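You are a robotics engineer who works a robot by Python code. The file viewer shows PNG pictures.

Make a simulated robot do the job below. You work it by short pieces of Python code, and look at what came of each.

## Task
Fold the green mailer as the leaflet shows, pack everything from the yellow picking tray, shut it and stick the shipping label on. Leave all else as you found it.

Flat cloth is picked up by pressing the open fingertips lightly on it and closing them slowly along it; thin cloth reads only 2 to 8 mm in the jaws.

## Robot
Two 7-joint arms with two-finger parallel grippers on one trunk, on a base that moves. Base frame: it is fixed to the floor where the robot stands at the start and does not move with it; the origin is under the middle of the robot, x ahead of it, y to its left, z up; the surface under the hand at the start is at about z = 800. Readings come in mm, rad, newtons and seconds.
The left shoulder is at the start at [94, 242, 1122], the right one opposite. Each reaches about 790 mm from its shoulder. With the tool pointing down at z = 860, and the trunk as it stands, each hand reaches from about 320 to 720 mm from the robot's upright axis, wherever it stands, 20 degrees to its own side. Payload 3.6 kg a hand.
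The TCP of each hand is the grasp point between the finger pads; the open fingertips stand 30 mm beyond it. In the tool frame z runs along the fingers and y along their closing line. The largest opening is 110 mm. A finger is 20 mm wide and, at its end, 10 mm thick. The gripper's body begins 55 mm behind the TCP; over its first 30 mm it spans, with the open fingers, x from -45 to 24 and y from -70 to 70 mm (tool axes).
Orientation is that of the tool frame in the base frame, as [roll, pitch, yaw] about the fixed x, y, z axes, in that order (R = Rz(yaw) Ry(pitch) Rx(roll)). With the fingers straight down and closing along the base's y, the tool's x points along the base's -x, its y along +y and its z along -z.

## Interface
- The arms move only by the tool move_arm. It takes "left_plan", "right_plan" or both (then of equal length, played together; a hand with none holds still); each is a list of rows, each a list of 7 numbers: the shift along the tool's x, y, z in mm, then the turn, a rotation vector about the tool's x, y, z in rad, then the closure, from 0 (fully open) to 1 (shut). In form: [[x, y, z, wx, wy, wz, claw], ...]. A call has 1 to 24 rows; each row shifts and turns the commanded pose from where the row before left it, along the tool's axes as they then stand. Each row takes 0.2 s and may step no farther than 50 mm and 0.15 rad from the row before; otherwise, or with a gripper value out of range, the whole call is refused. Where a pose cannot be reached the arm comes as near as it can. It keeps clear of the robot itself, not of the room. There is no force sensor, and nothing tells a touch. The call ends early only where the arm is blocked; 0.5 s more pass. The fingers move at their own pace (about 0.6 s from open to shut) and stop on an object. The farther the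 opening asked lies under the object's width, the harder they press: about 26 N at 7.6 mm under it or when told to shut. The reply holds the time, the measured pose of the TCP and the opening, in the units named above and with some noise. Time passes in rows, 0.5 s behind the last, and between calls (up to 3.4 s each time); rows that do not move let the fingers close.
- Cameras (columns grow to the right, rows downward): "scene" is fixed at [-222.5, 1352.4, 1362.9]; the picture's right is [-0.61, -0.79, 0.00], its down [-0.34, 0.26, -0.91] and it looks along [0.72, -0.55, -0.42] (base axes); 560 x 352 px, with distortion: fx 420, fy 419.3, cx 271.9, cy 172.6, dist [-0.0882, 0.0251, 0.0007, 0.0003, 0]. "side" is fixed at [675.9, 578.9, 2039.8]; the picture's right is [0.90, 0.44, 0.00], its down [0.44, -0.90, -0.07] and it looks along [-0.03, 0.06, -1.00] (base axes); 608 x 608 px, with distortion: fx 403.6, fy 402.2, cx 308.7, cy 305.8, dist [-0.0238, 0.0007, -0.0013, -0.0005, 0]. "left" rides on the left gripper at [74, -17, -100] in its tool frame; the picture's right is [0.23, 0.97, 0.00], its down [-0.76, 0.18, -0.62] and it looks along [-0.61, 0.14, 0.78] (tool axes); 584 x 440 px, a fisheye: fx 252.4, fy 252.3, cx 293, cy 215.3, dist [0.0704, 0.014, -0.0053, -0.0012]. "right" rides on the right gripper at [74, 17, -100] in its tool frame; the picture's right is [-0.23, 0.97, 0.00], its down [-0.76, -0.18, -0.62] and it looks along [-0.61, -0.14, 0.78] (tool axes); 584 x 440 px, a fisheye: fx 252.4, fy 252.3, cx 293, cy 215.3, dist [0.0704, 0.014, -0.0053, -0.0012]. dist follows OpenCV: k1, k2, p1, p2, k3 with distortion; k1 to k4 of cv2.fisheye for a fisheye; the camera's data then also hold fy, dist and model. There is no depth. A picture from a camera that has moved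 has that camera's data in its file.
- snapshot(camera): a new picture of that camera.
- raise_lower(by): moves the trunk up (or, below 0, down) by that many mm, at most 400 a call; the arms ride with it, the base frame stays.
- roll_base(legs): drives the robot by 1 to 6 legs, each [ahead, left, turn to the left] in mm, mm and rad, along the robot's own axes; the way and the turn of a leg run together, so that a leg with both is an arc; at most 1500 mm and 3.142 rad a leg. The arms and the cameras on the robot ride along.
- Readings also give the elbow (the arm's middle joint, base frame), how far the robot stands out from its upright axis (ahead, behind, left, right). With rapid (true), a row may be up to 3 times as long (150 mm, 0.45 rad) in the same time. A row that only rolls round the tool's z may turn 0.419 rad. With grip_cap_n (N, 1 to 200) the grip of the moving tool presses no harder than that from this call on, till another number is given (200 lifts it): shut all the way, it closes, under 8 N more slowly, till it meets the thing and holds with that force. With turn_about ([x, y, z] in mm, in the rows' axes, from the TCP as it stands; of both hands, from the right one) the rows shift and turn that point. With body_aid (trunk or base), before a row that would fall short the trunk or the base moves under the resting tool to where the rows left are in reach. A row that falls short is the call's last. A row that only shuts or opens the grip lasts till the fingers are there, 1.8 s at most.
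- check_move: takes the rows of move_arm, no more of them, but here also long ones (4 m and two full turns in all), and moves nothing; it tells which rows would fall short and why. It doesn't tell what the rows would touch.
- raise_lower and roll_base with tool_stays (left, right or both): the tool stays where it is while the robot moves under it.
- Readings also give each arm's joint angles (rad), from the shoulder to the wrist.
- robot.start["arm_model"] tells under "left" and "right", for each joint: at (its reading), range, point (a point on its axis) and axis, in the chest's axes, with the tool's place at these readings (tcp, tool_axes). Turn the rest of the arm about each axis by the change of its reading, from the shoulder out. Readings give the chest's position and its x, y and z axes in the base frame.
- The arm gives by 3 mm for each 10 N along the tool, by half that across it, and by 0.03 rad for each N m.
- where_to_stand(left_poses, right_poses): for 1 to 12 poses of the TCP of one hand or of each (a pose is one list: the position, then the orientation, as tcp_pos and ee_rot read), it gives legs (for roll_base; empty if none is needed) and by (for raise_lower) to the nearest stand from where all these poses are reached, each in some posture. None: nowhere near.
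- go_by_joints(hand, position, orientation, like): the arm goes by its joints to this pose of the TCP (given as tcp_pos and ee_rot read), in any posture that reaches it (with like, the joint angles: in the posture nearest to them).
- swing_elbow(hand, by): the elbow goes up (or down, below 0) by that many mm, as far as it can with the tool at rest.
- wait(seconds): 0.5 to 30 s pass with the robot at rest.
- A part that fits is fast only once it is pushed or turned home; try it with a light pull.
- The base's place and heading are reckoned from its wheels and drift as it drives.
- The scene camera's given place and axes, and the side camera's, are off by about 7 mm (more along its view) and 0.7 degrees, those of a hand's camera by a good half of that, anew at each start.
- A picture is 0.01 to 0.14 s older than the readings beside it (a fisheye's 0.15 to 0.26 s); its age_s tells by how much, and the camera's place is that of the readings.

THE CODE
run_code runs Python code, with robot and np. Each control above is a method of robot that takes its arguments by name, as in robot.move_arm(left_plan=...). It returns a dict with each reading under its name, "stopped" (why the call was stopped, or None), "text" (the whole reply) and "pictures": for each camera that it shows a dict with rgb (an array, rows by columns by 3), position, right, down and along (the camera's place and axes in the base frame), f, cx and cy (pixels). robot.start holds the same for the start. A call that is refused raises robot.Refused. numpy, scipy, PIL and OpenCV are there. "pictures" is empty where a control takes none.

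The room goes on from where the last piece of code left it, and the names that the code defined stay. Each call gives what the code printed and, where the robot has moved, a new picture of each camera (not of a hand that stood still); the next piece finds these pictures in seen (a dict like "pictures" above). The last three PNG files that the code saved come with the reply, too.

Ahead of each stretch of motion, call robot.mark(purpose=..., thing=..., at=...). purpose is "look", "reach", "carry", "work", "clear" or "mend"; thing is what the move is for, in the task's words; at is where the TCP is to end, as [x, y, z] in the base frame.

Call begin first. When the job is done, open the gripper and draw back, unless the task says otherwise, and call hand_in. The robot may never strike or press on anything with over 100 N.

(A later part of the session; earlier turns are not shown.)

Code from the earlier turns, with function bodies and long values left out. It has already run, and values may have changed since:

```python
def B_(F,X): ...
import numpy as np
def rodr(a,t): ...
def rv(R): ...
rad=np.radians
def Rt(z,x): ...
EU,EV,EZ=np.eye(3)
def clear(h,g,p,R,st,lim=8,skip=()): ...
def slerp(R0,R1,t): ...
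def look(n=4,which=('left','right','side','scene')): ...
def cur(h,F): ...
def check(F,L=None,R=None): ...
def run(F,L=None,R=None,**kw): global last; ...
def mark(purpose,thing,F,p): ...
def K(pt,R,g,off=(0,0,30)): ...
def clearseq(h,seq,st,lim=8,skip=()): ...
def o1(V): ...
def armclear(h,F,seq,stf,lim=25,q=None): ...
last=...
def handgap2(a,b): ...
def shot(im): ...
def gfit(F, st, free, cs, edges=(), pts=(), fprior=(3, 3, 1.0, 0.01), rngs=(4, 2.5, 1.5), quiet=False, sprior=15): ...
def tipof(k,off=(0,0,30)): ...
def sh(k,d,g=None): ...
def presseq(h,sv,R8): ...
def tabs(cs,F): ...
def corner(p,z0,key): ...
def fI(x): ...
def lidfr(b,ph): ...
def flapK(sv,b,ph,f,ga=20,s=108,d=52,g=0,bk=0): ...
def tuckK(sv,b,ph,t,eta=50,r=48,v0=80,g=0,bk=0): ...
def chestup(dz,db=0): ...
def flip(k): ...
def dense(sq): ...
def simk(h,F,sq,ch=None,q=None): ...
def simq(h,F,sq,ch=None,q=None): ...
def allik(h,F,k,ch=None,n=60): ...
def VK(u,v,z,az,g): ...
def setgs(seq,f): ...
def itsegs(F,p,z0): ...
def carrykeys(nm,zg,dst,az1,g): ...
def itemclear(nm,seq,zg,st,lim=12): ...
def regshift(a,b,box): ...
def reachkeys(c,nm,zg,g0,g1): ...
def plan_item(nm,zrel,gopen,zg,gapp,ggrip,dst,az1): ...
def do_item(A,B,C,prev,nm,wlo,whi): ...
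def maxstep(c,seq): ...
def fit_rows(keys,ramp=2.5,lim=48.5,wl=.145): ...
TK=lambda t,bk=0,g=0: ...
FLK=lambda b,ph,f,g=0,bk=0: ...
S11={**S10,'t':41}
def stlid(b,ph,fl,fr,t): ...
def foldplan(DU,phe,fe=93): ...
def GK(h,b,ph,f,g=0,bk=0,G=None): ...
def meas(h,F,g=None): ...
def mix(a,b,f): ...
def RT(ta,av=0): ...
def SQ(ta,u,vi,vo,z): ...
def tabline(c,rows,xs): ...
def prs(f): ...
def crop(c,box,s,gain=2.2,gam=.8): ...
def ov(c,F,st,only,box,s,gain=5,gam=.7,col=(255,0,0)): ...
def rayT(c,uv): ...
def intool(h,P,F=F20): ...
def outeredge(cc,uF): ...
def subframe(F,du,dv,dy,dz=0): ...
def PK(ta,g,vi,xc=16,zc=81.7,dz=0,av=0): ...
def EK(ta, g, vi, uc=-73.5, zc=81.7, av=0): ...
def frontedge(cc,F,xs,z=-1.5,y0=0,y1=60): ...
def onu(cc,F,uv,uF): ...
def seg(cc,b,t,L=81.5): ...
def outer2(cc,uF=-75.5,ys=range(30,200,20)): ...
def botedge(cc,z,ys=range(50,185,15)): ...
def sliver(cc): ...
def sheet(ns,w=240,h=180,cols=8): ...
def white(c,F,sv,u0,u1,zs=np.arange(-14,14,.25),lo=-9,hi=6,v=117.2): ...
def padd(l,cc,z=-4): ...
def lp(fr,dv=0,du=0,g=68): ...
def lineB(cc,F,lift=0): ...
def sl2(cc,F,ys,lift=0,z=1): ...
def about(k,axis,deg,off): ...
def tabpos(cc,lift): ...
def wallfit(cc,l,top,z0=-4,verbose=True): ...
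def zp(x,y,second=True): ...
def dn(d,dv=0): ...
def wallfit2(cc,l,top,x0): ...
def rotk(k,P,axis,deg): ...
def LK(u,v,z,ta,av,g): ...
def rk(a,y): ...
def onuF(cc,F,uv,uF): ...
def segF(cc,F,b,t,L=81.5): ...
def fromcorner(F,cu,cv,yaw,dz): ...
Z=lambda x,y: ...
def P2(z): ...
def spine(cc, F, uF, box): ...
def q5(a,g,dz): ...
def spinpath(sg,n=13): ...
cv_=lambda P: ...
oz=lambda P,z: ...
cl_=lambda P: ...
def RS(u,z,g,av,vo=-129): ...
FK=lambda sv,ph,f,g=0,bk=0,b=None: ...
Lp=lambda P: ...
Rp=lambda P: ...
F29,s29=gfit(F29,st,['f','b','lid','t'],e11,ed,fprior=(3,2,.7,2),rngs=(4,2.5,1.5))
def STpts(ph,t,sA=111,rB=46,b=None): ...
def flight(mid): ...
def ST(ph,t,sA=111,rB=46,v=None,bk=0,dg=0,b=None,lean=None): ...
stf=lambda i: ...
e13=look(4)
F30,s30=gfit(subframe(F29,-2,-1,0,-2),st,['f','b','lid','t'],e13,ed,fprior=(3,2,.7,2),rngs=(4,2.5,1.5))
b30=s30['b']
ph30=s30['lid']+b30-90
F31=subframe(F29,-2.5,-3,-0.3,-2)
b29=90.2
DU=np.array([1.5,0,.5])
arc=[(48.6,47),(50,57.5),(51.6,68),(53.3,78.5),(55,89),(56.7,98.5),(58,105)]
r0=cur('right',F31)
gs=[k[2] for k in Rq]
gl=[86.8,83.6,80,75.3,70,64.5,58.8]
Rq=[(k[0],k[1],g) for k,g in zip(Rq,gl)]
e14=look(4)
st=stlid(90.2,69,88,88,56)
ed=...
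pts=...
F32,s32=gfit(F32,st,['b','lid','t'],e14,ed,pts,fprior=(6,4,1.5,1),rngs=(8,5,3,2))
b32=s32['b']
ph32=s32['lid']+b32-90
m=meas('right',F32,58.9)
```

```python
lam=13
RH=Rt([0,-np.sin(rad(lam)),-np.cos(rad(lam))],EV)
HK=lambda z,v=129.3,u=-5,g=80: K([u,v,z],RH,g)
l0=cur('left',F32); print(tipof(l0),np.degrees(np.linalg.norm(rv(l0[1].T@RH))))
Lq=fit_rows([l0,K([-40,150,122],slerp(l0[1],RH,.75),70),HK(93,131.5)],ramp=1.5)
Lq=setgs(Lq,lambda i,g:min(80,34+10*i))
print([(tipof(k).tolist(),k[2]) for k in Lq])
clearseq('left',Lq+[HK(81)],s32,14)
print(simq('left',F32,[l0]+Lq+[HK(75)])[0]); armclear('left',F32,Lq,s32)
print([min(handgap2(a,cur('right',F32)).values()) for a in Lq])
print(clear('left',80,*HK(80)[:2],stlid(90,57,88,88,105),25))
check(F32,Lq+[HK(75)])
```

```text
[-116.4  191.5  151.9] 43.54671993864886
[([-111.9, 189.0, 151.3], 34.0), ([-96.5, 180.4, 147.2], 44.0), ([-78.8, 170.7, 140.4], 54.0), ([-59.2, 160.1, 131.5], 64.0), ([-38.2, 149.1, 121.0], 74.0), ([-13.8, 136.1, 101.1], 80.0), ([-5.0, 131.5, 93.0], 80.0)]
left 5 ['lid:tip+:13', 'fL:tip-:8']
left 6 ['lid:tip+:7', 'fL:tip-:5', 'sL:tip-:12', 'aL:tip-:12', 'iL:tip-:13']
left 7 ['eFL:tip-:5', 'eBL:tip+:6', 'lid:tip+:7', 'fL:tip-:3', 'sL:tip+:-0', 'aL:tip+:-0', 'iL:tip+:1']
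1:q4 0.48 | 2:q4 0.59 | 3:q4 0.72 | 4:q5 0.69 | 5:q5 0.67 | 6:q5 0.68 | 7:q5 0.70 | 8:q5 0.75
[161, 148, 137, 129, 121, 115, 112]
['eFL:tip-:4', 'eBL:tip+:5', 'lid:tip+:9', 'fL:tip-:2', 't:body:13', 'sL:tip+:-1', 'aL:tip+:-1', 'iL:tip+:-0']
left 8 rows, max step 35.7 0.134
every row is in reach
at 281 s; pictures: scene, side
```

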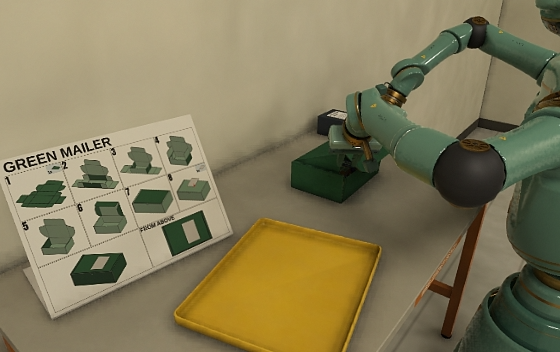

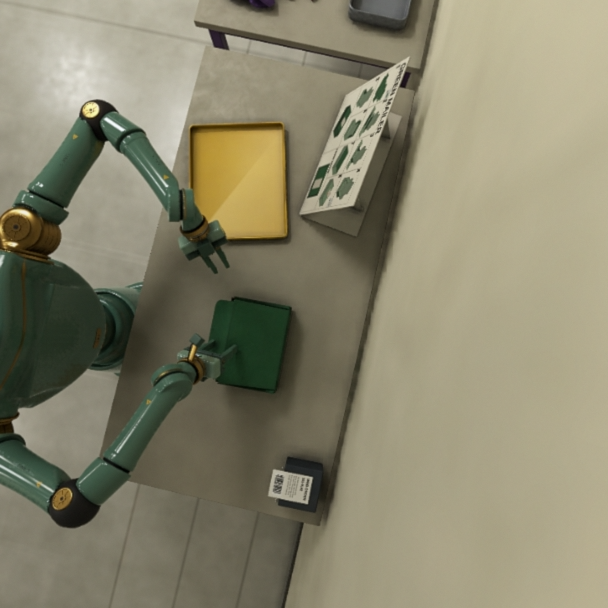

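```python
Lq=fit_rows([l0,K([-40,153,122],slerp(l0[1],RH,.75),70),HK(94,134)],ramp=1.5)
Lq=setgs(Lq,lambda i,g:min(80,36+11*i))
mark('reach','green mailer',F32,Lq[-1][0])
run(F32,Lq)
e15=look(4,('left','side'))
shot(np.hstack([ov(e15['left'],F32,s32,('lid','t','f','sL','aL','fL'),(100,0,484,280),2.5,3,.7),crop(e15['left'],(100,0,484,280),2.5,3,.7)]))
print(B_(F32,e15['left']['position']))
```

```text
left tip [ -5.8 134.7  95.3] err [-0.9  0.9  1.2] [-0.4  0.   0.2] gap 79.9 q [ 1.75  0.61 -1.57  1.21  2.26 -1.7  -0.45] elb [-262.  327.  318.]
right tip [-72.9 -10.8 132.2] err [-1.4  1.8 -0.9] [0.2 0.1 0.1] gap 58.9 q [ 2.16  0.22 -2.07  1.66 -1.65  0.74 -0.39] elb [-247. -355.  427.]
t 282.5 chest [31.2, 273.9, 1127.0]
[-16.93 225.37 197.47]
at 282 s; pictures: scene, left, side, p381.png
```

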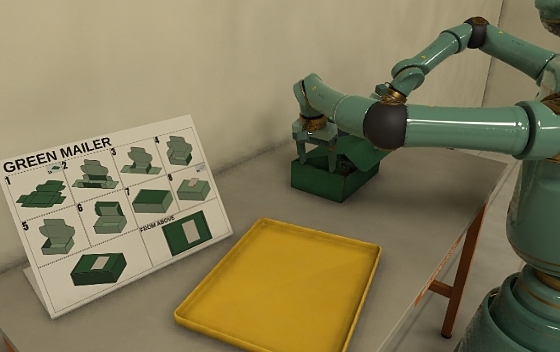

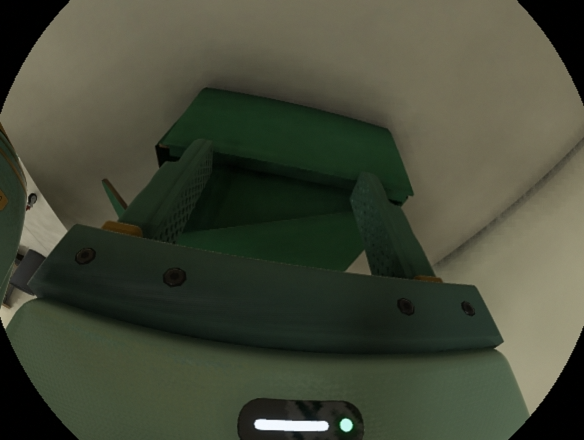

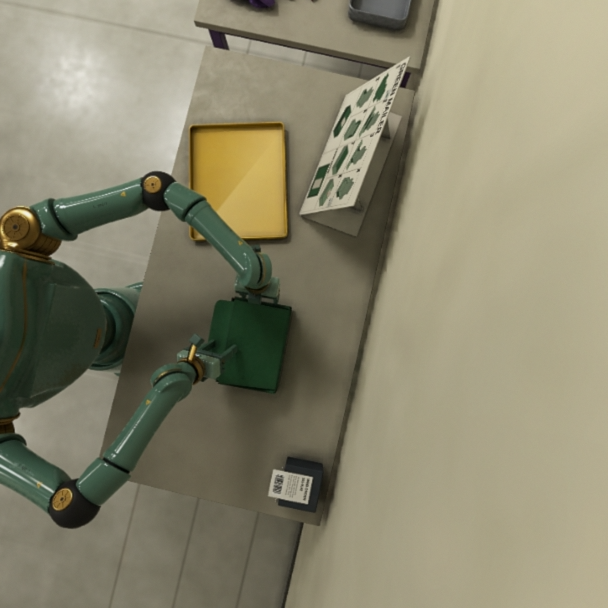

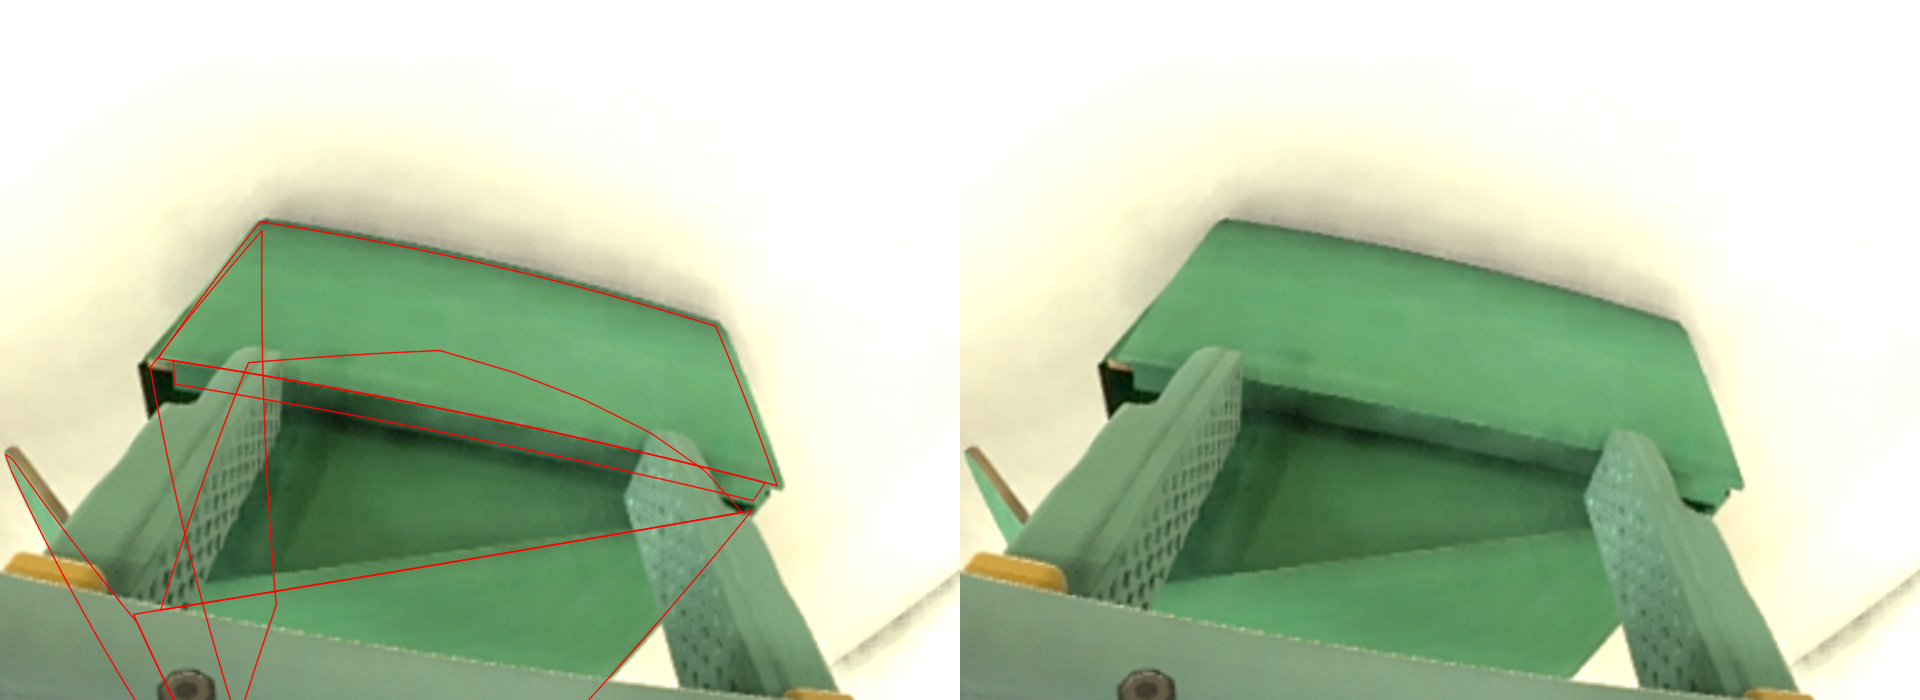

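```python
Lq=[HK(87,131),HK(80,129.3),HK(74,128.6)]
mark('work','green mailer',F32,Lq[-1][0])
run(F32,Lq)
from scipy.optimize import brentq
r0=cur('right',F32); rm=meas('right',F32)
# hand pose from the front fingertip's contact B and a tilt; keeps the offset between command and contact as it is now
OFFB=np.array([-8,-29.45,30.]); 
def tiltof(R): y=R[:,1]; return np.degrees(np.arctan2(y[2],y[0]))
Bc=r0[0]+r0[1]@OFFB; print('B cmd',Bc.round(1),'tilt',tiltof(r0[1]).round(1))
rB=41.5; B0=STpts(ph32,s32['t'],rB=rB,b=b32)[1]; print('B model',B0.round(1))
def PB(ph,t,clr,g=58.8):
    B=STpts(ph,t,rB=rB,b=b32)[1]; H,es,n=lidfr(b32,ph)
    f=lambda a: -((B+g*np.array([np.cos(rad(a)),0,np.sin(rad(a))])-H)@n)-1.15-clr
    a=brentq(f,-20,60); R=rodr(-EV,rad(a-tiltof(r0[1])))@r0[1]
    return (B+(Bc-B0)-R@np.array([-8,-g/2,30.]),R,g)
push=[(66,62,5),(63.8,69.5,5),(61.5,78,4.5),(59.6,87,4),(58.3,95.5,3),(58,102,2.5),(58,105,2)]
Rq=[PB(*x) for x in push]
for x,k in zip(push,Rq): print(x,tipof(k),round(tiltof(k[1]),1),STpts(x[0],x[1],b=b32)[2][[0,2]].round(1),clear('right',58.8,k[0],k[1],stlid(b32,x[0],88,88,x[1]),12))
print(maxstep(r0,Rq),min(handgap2(cur('left',F32),Rq[-1]).values())); print(simq('right',F32,[r0]+Rq)[0])
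```

```text
left tip [ -4.9 129.9  82.3] err [-0.   1.6  8.2] [-0.5 -0.1  0.2] gap 80.1 q [ 1.72  0.6  -1.57  1.2   2.24 -1.67 -0.47] elb [-256.  324.  308.]
right tip [-76.1 -12.  132.6] err [-4.7  0.6 -0.5] [ 0.1  0.  -0. ] gap 58.5 q [ 2.16  0.22 -2.07  1.66 -1.65  0.74 -0.39] elb [-248. -353.  425.]
t 283.5 chest [32.5, 272.1, 1127.6]
B cmd [-98.3 -19.2 120.3] tilt 18.6
B model [-99.2   0.  118.6]
(66, 62, 5) [-70.6 -12.7 135.4] 21.9 [-123.7   97.6] ['lid:tip+:6', 't:tip-:1']
(63.8, 69.5, 5) [-65.8 -12.7 138.5] 23.2 [-116.5   97.8] ['lid:tip+:7', 't:tip-:1']
(61.5, 78, 4.5) [-59.7 -12.7 141. ] 23.0 [-107.7   97.9] ['lid:tip+:6', 't:tip-:1']
(59.6, 87, 4) [-52.8 -12.7 141.9] 21.9 [-97.6  96.9] ['lid:tip+:6', 't:tip-:1']
(58.3, 95.5, 3) [-45.8 -12.7 141. ] 19.1 [-87.5  95.3] ['lid:tip+:5', 't:tip-:1']
(58, 102, 2.5) [-40.9 -12.7 138.9] 17.2 [-79.5  92.8] ['lid:tip+:4', 't:tip-:1']
(58, 105, 2) [-38.5 -12.7 137.5] 15.8 [-75.8  91.5] ['lid:tip+:4', 't:tip-:1']
(np.float64(8.233422723121471), np.float64(0.058387315200126653)) 94
1:q3 0.58 | 2:q3 0.65 | 3:q2 0.68 | 4:q2 0.68 | 5:q2 0.66 | 6:q2 0.65 | 7:q2 0.64
at 284 s; pictures: scene, left, side
```

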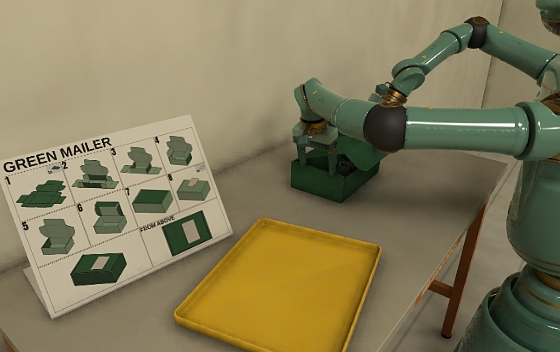

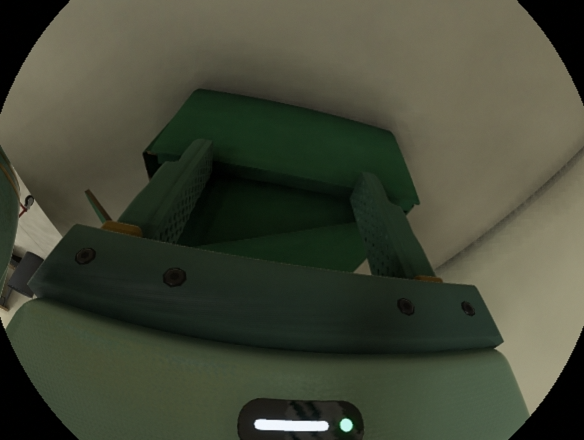

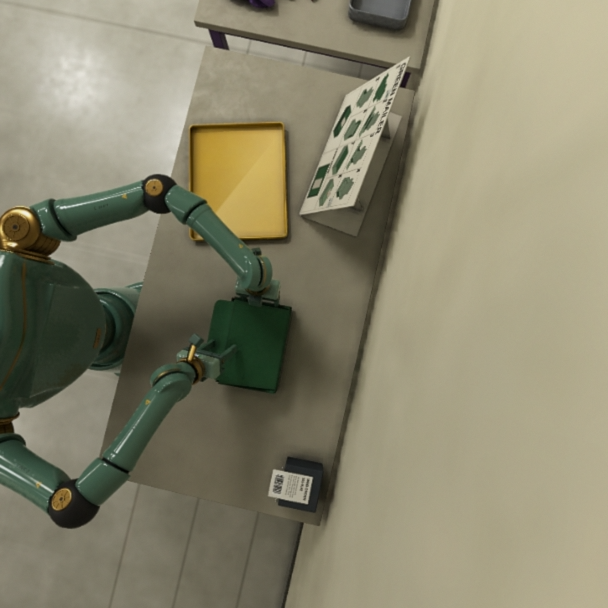

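```python
mark('work','tuck',F32,Rq[-1][0])
run(F32,None,Rq[:4])
e16=look(4)
st=stlid(b32,59.6,88,88,87)
shot(ov(e16['right'],F32,st,('lid','t','f','sL'),(60,0,520,330),3.2,2.5,.7))
shot(np.hstack([ov(e16['left'],F32,st,('lid','t','f','sL'),(40,60,440,290),2.4,3,.7),crop(e16['left'],(40,60,440,290),2.4,3,.7)]))
shot(np.hstack([ov(e16['side'],F32,st,('lid','t','f','sL'),(175,275,305,405),7,2.,.7),ov(e16['scene'],F32,st,('sL','f','t'),(280,90,410,220),7,2.2,.7)]))
```

```text
left tip [ -5.  129.4  82.3] err [-0.1  1.2  8.2] [-0.6 -0.1  0.2] gap 80.1 q [ 1.72  0.6  -1.57  1.19  2.23 -1.67 -0.47] elb [-256.  321.  308.]
right tip [-59.3 -12.4 142.3] err [-6.3  0.2  0.5] [0.1 0.4 0.3] gap 59.1 q [ 2.17  0.2  -2.08  1.63 -1.65  0.71 -0.41] elb [-248. -353.  431.]
t 284.8 chest [31.5, 273.1, 1129.5]
at 285 s; pictures: scene, right, side, p382.png, p383.png, p384.png
```

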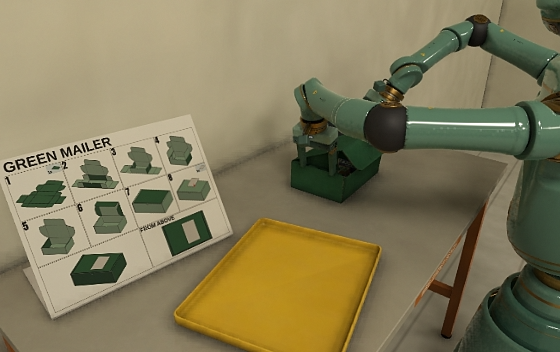

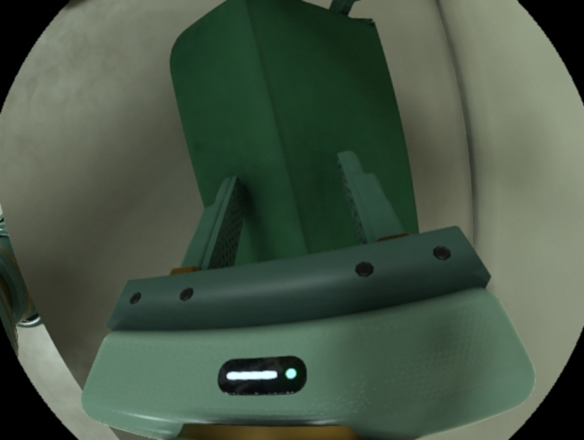

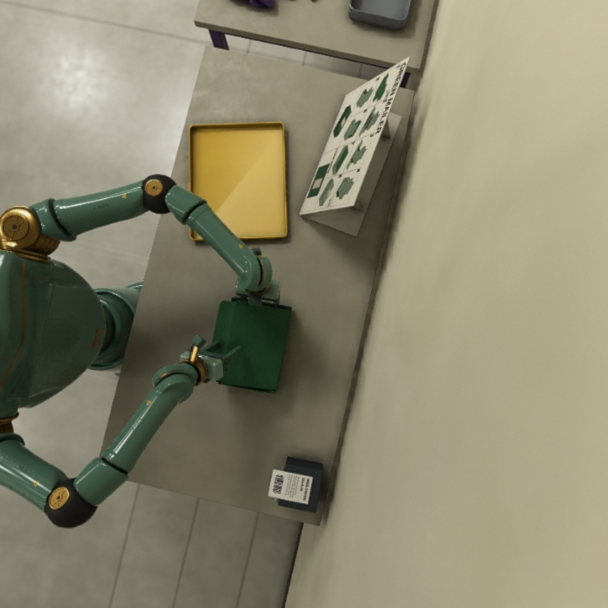

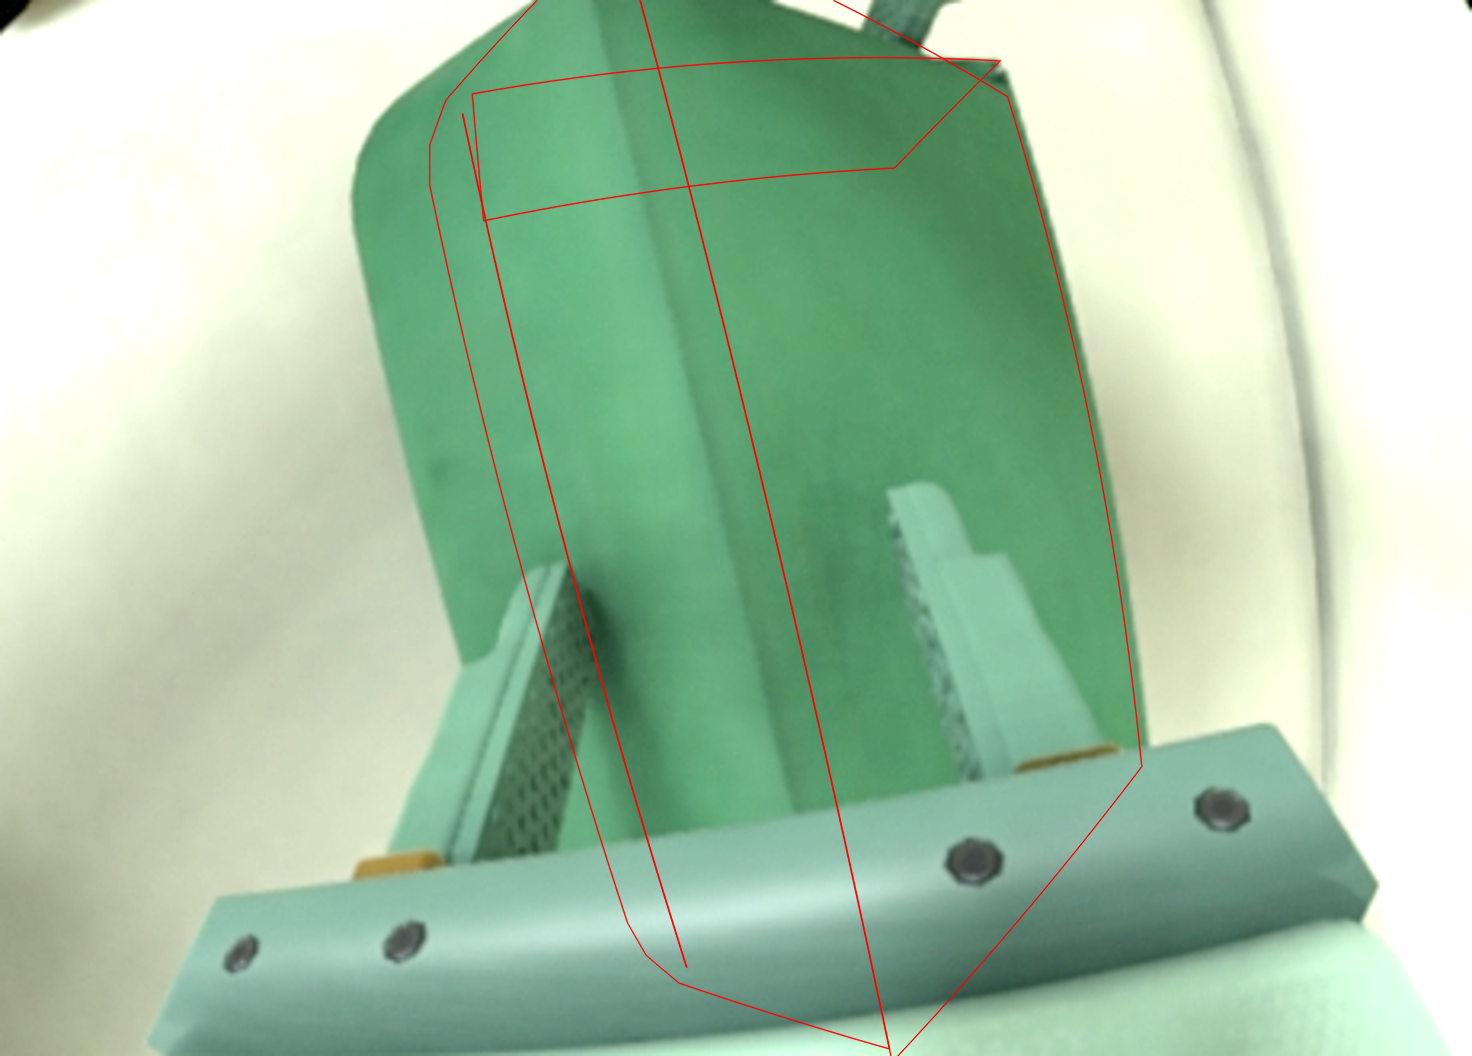

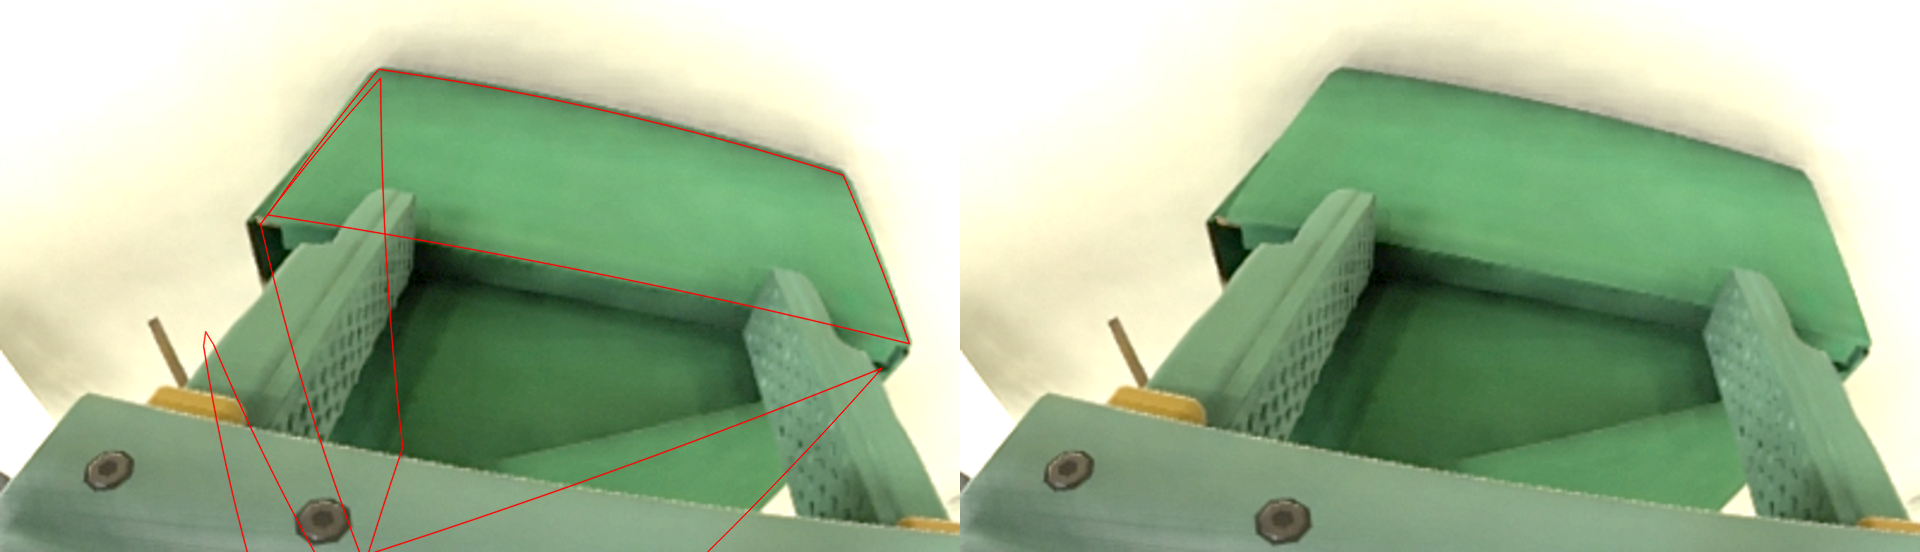

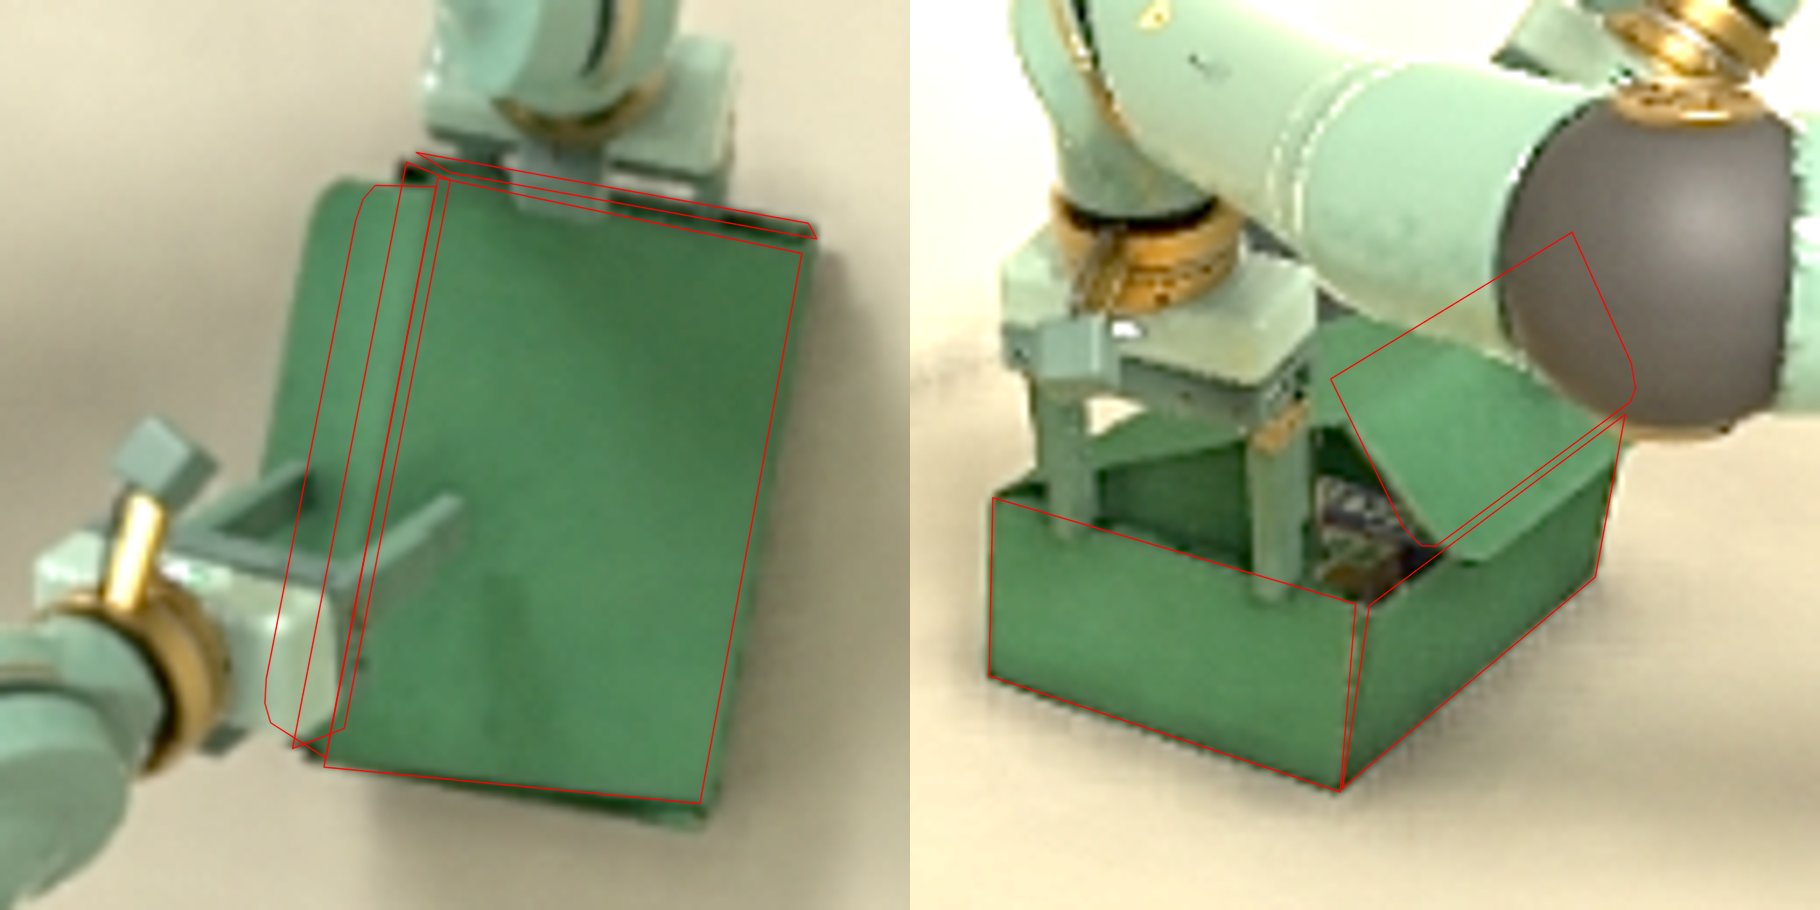

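```python
def fit2(e,F,st,fp=(1,1,.4,.5),rngs=(8,5,3,2),extra=()):
    ed=[('right','lid',(159.5,-20),(159.5,70),1),('right','t',(75.5,10),(75.5,85),1),('right','lid',(0,-70),(0,100),1),('right','t',(45,110),(62,109),1),
    ('left','sL',(0,-80),(0,80),1),('left','sL',(0,82),(81,82),1),('left','lid',(45,114),(95,114),1),('left','lid',(0,0),(0,90),1),
    ('side','lid',(159.5,10),(159.5,100),1),('side','t',(75.5,10),(75.5,90),1),('scene','sL',(0,-80),(0,80),1),('scene','sL',(0,82),(81,82),1),('scene','f',(0,-100),(0,122),1),('scene','t',(20,110),(62,109),1),('scene','t',(75.5,-60),(75.5,90),1)]+list(extra)
    Fx,s=gfit(F,st,['b','lid','t'],e,ed,fprior=fp,rngs=rngs); return Fx,s,s['b'],s['lid']+s['b']-90
F33,s33,b33,ph33=fit2(e16,F32,stlid(88.5,64,88,88,71)); print(ph33,B_(F32,F33['o']),F33['ang']-F32['ang'])
def contact(F,b,ph,t):
    m=meas('right',F); g=last['right_finger_gap']; H,es,n=lidfr(b,ph); er=es*np.cos(rad(t))+n*np.sin(rad(t)); nt=-es*np.sin(rad(t))+n*np.cos(rad(t)); C=H+159.5*es
    B=m[0]+m[1]@[-8,-g/2,30]; A=m[0]+m[1]@[-8,g/2,30]
    print('B',B.round(1),'r',((B-C)@er).round(1),'off',(-(B-C)@nt).round(1),'| A',A.round(1),'s',((A-H)@es).round(1),'off',(-(A-H)@n).round(1),'| C',C[[0,2]].round(1),'T',(C+75.5*er)[[0,2]].round(1))
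contact(F33,b33,ph33,s33['t'])
shot(ov(e16['right'],F33,s33,('lid','t','f','sL'),(60,0,520,330),3.2,2.5,.7))
shot(ov(e16['left'],F33,s33,('lid','t','f','sL'),(40,60,440,290),4,3,.7))
shot(np.hstack([ov(e16['side'],F33,s33,('lid','t','f','sL'),(175,275,305,405),7,2.,.7),ov(e16['scene'],F33,s33,('sL','f','t'),(280,90,410,220),7,2.2,.7)]))
```

```text
{'b': 88.4, 'lid': 67.9, 't': 67.1} dF [0.18 1.44 0.28 0.63] n [11, 24, 3, 23, 11, 11, 23, 11, 24, 5, 6] med 0.12 ptres []
66.27723462109299 [0.18 1.44 0.63] 0.27877242159611626
B [-86.  -20.  127.6] r 27.9 off 4.7 | A [-31.  -21.5 149.2] s 133.1 off 18.0 | C [-62.4 143.3] T [-117.3   91.5]
at 285 s; pictures: p385.png, p386.png, p387.png
```

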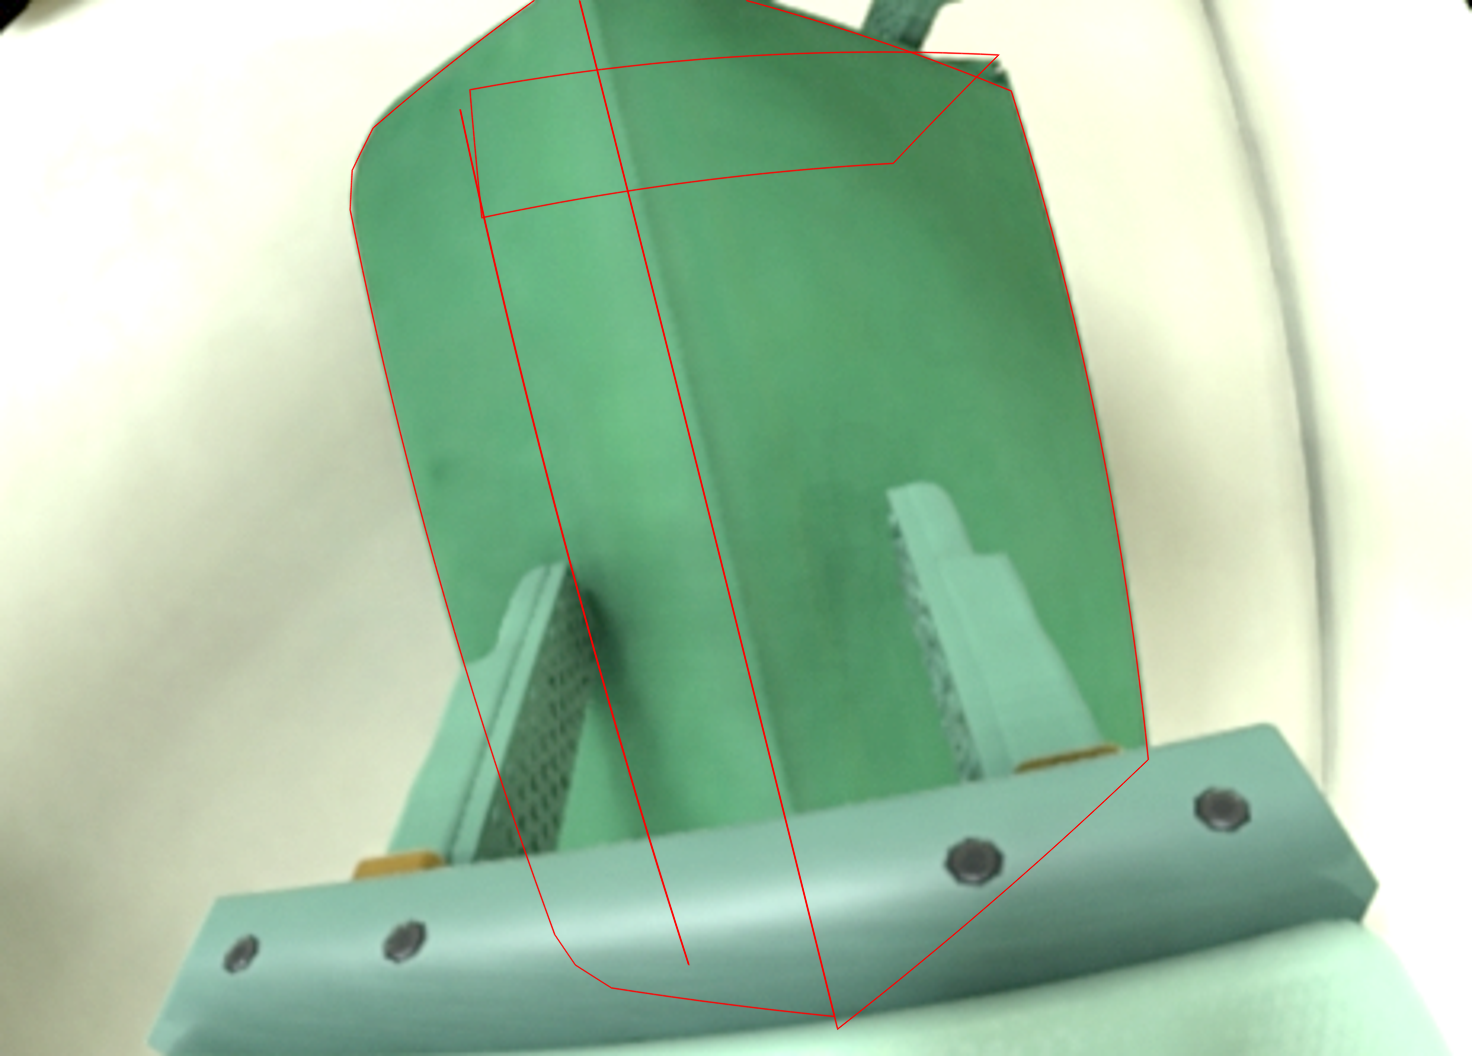

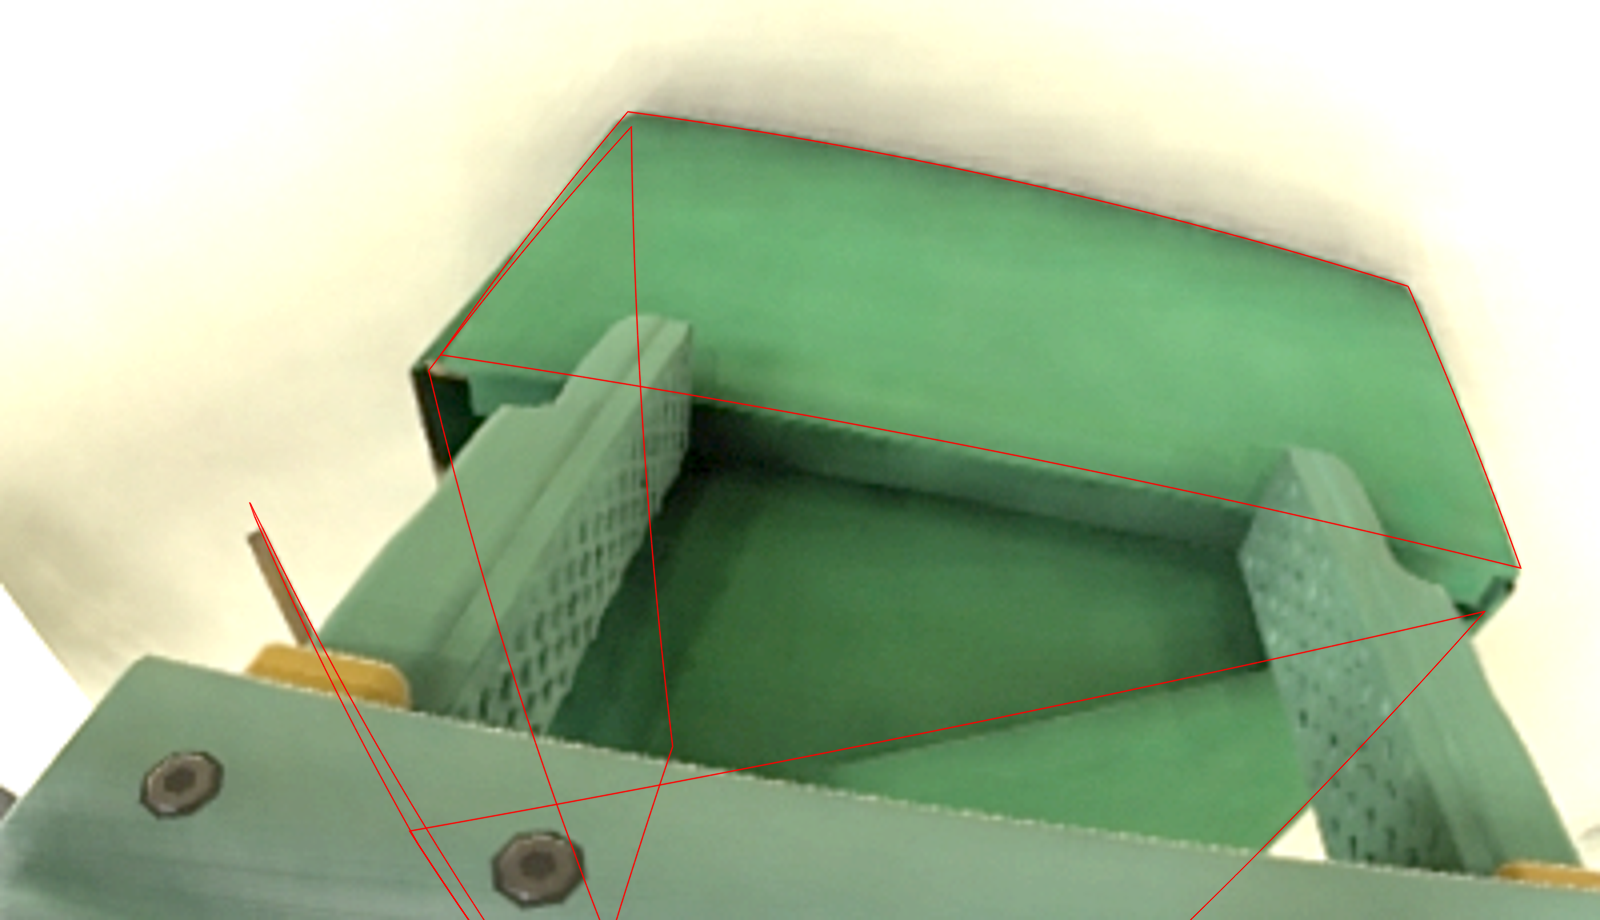

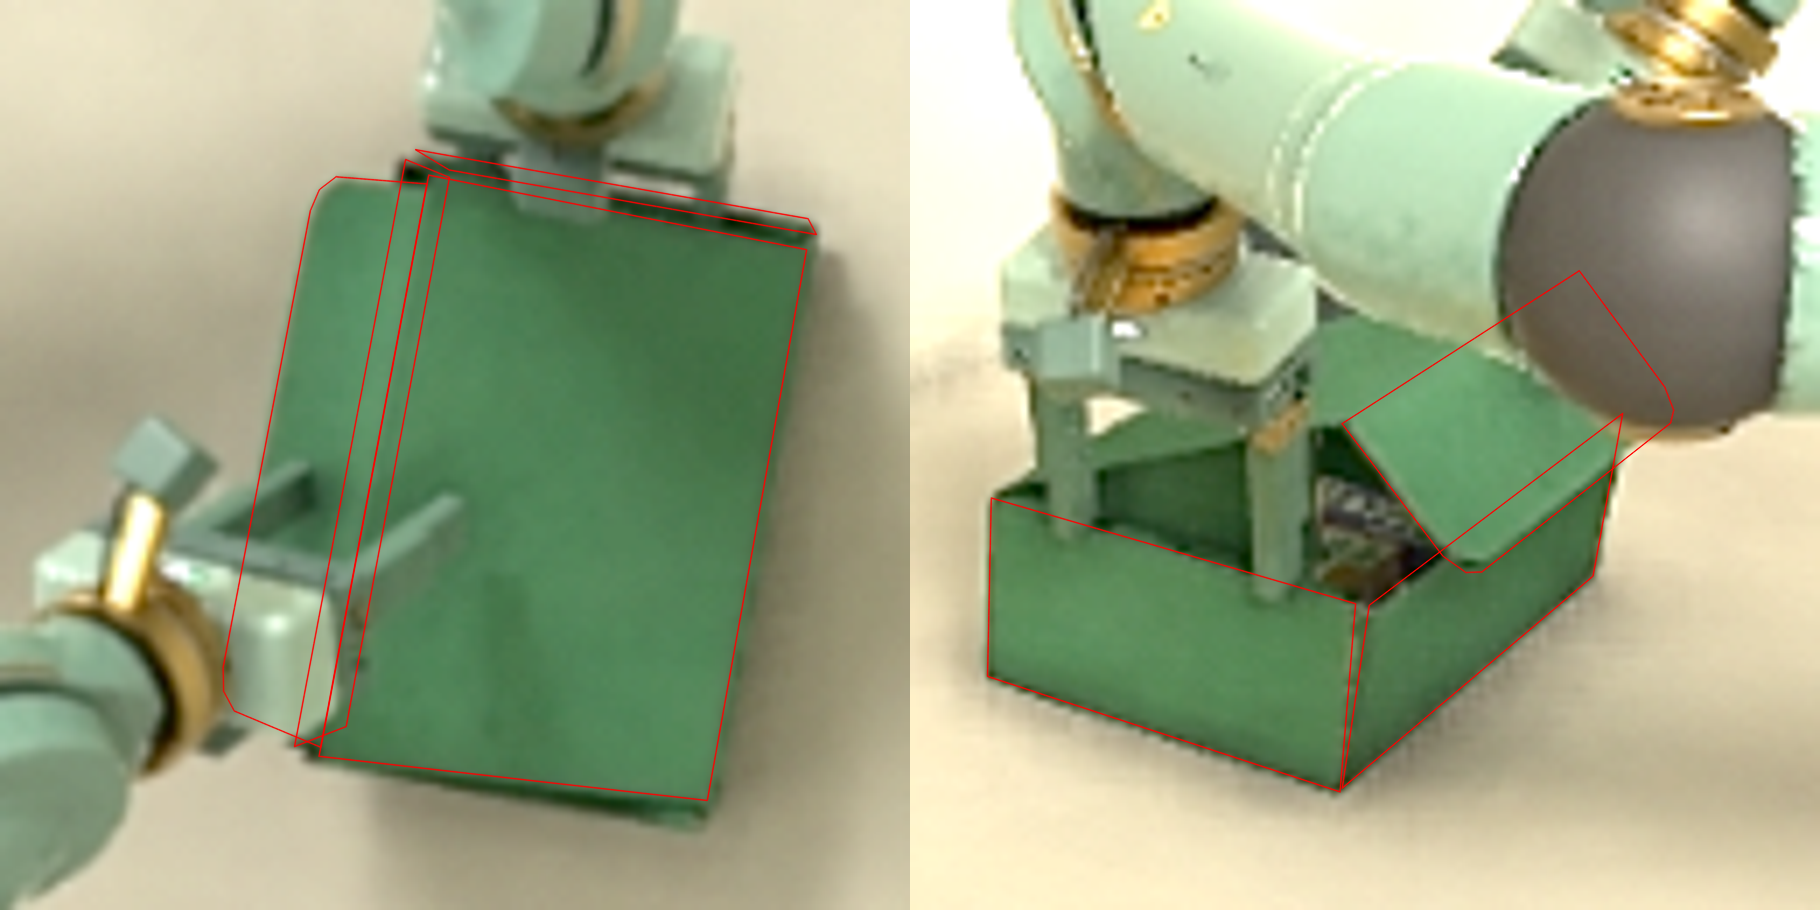

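```python
def Bpath(F,b,ph0,t0,r,steps,g=58.8):
    k0=cur('right',F); OFF=np.array([-9,-k0[2]/2,30.]); Bc=k0[0]+k0[1]@OFF; B0=STpts(ph0,t0,rB=r,b=b)[1]; out=[]
    for ph,t,tau,du in steps:
        R=rodr(-EV,rad(tau-tiltof(k0[1])))@k0[1]; B=Bc+STpts(ph,t,rB=r,b=b)[1]-B0+[du,0,0]
        out.append((B-R@np.array([-9,-g/2,30.]),R,g))
    return out
steps=[(65.7,74,19.5,.4),(65.7,80,16,.8),(65,85,13,1.2),(63.8,88.5,11,1.5),(62.8,90.5,10,1.6)]
Rq=Bpath(F33,88.4,65.5,68.5,30,steps)
E=np.array([-6.5,0,.5])
for x,k in zip(steps,Rq): print(x,tipof(k),STpts(x[0],x[1],b=88.4)[2][[0,2]].round(1),clear('right',58.8,k[0]+E,k[1],stlid(88.4,x[0],88,88,x[1]),12))
print(simq('right',F33,[cur('right',F33)]+Rq)[0],min(handgap2(cur('left',F33),Rq[-1]).values()))
mark('work','tuck',F33,Rq[-1][0])
run(F33,None,Rq)
e17=look(4)
F34,s34,b34,ph34=fit2(e17,F33,stlid(88,64,88,88,86),fp=(1,.5,.4,.3),rngs=(10,6,3,2)); print(ph34,B_(F33,F34['o']),F34['ang']-F33['ang']); contact(F34,b34,ph34,s34['t'])
shot(ov(e17['right'],F34,s34,('lid','t','f','sL'),(60,0,520,330),3.2,2.5,.7))
shot(ov(e17['left'],F34,s34,('lid','t','f','sL'),(40,60,440,290),4,3,.7))
shot(np.hstack([ov(e17['side'],F34,s34,('lid','t','f','sL'),(175,275,305,405),7,2.,.7),ov(e17['scene'],F34,s34,('sL','f','t'),(280,90,410,220),7,2.2,.7)]))
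```

```text
(65.7, 74, 19.5, 0.4) [-50.2 -13.9 137.5] [-110.7   87.2] ['lid:tip+:12', 't:tip-:2']
(65.7, 80, 16, 0.8) [-46.6 -13.9 133.9] [-104.4   82.4] ['lid:tip+:9', 't:tip-:2']
(65, 85, 13, 1.2) [-42.9 -13.9 132.9] [-98.8  81.2] ['lid:tip+:7', 't:tip-:2']
(63.8, 88.5, 11, 1.5) [-39.8 -13.9 134.3] [-94.7  82.7] ['lid:tip+:6', 't:tip-:1']
(62.8, 90.5, 10, 1.6) [-37.8 -13.9 136. ] [-92.2  84.6] ['lid:tip+:6', 't:tip-:1']
1:q3 0.61 | 2:q2 0.64 | 3:q2 0.63 | 4:q2 0.62 | 5:q2 0.61 91
left tip [ -4.5 128.   81.6] err [-0.   1.   8.2] [-0.5 -0.1  0.6] gap 80.1 q [ 1.72  0.6  -1.57  1.19  2.23 -1.66 -0.47] elb [-254.  321.  307.]
right tip [-42.5 -14.5 135.9] err [-4.5 -0.6 -0.2] [0.  0.4 0.3] gap 59.5 q [ 2.06  0.17 -1.98  1.35 -1.36  0.97 -0.84] elb [-240. -336.  398.]
t 286.0 chest [31.4, 272.9, 1129.5]
{'b': 83.7, 'lid': 70.3, 't': 77.5} dF [ 1.97 -0.45  0.52 -0.71] n [10, 24, 3, 23, 11, 11, 23, 11, 24, 5] med 0.1 ptres []
64.03006801780151 [ 1.97 -0.45 -0.71] 0.5221989677645666
B [-73.6 -19.9 128.2] r 28.6 off 3.3 | A [-15.  -21.9 138.1] s 120.5 off 7.4 | C [-53.3 148.6] T [-100.2   89.5]
at 286 s; pictures: scene, right, side, p388.png, p389.png, p390.png
```

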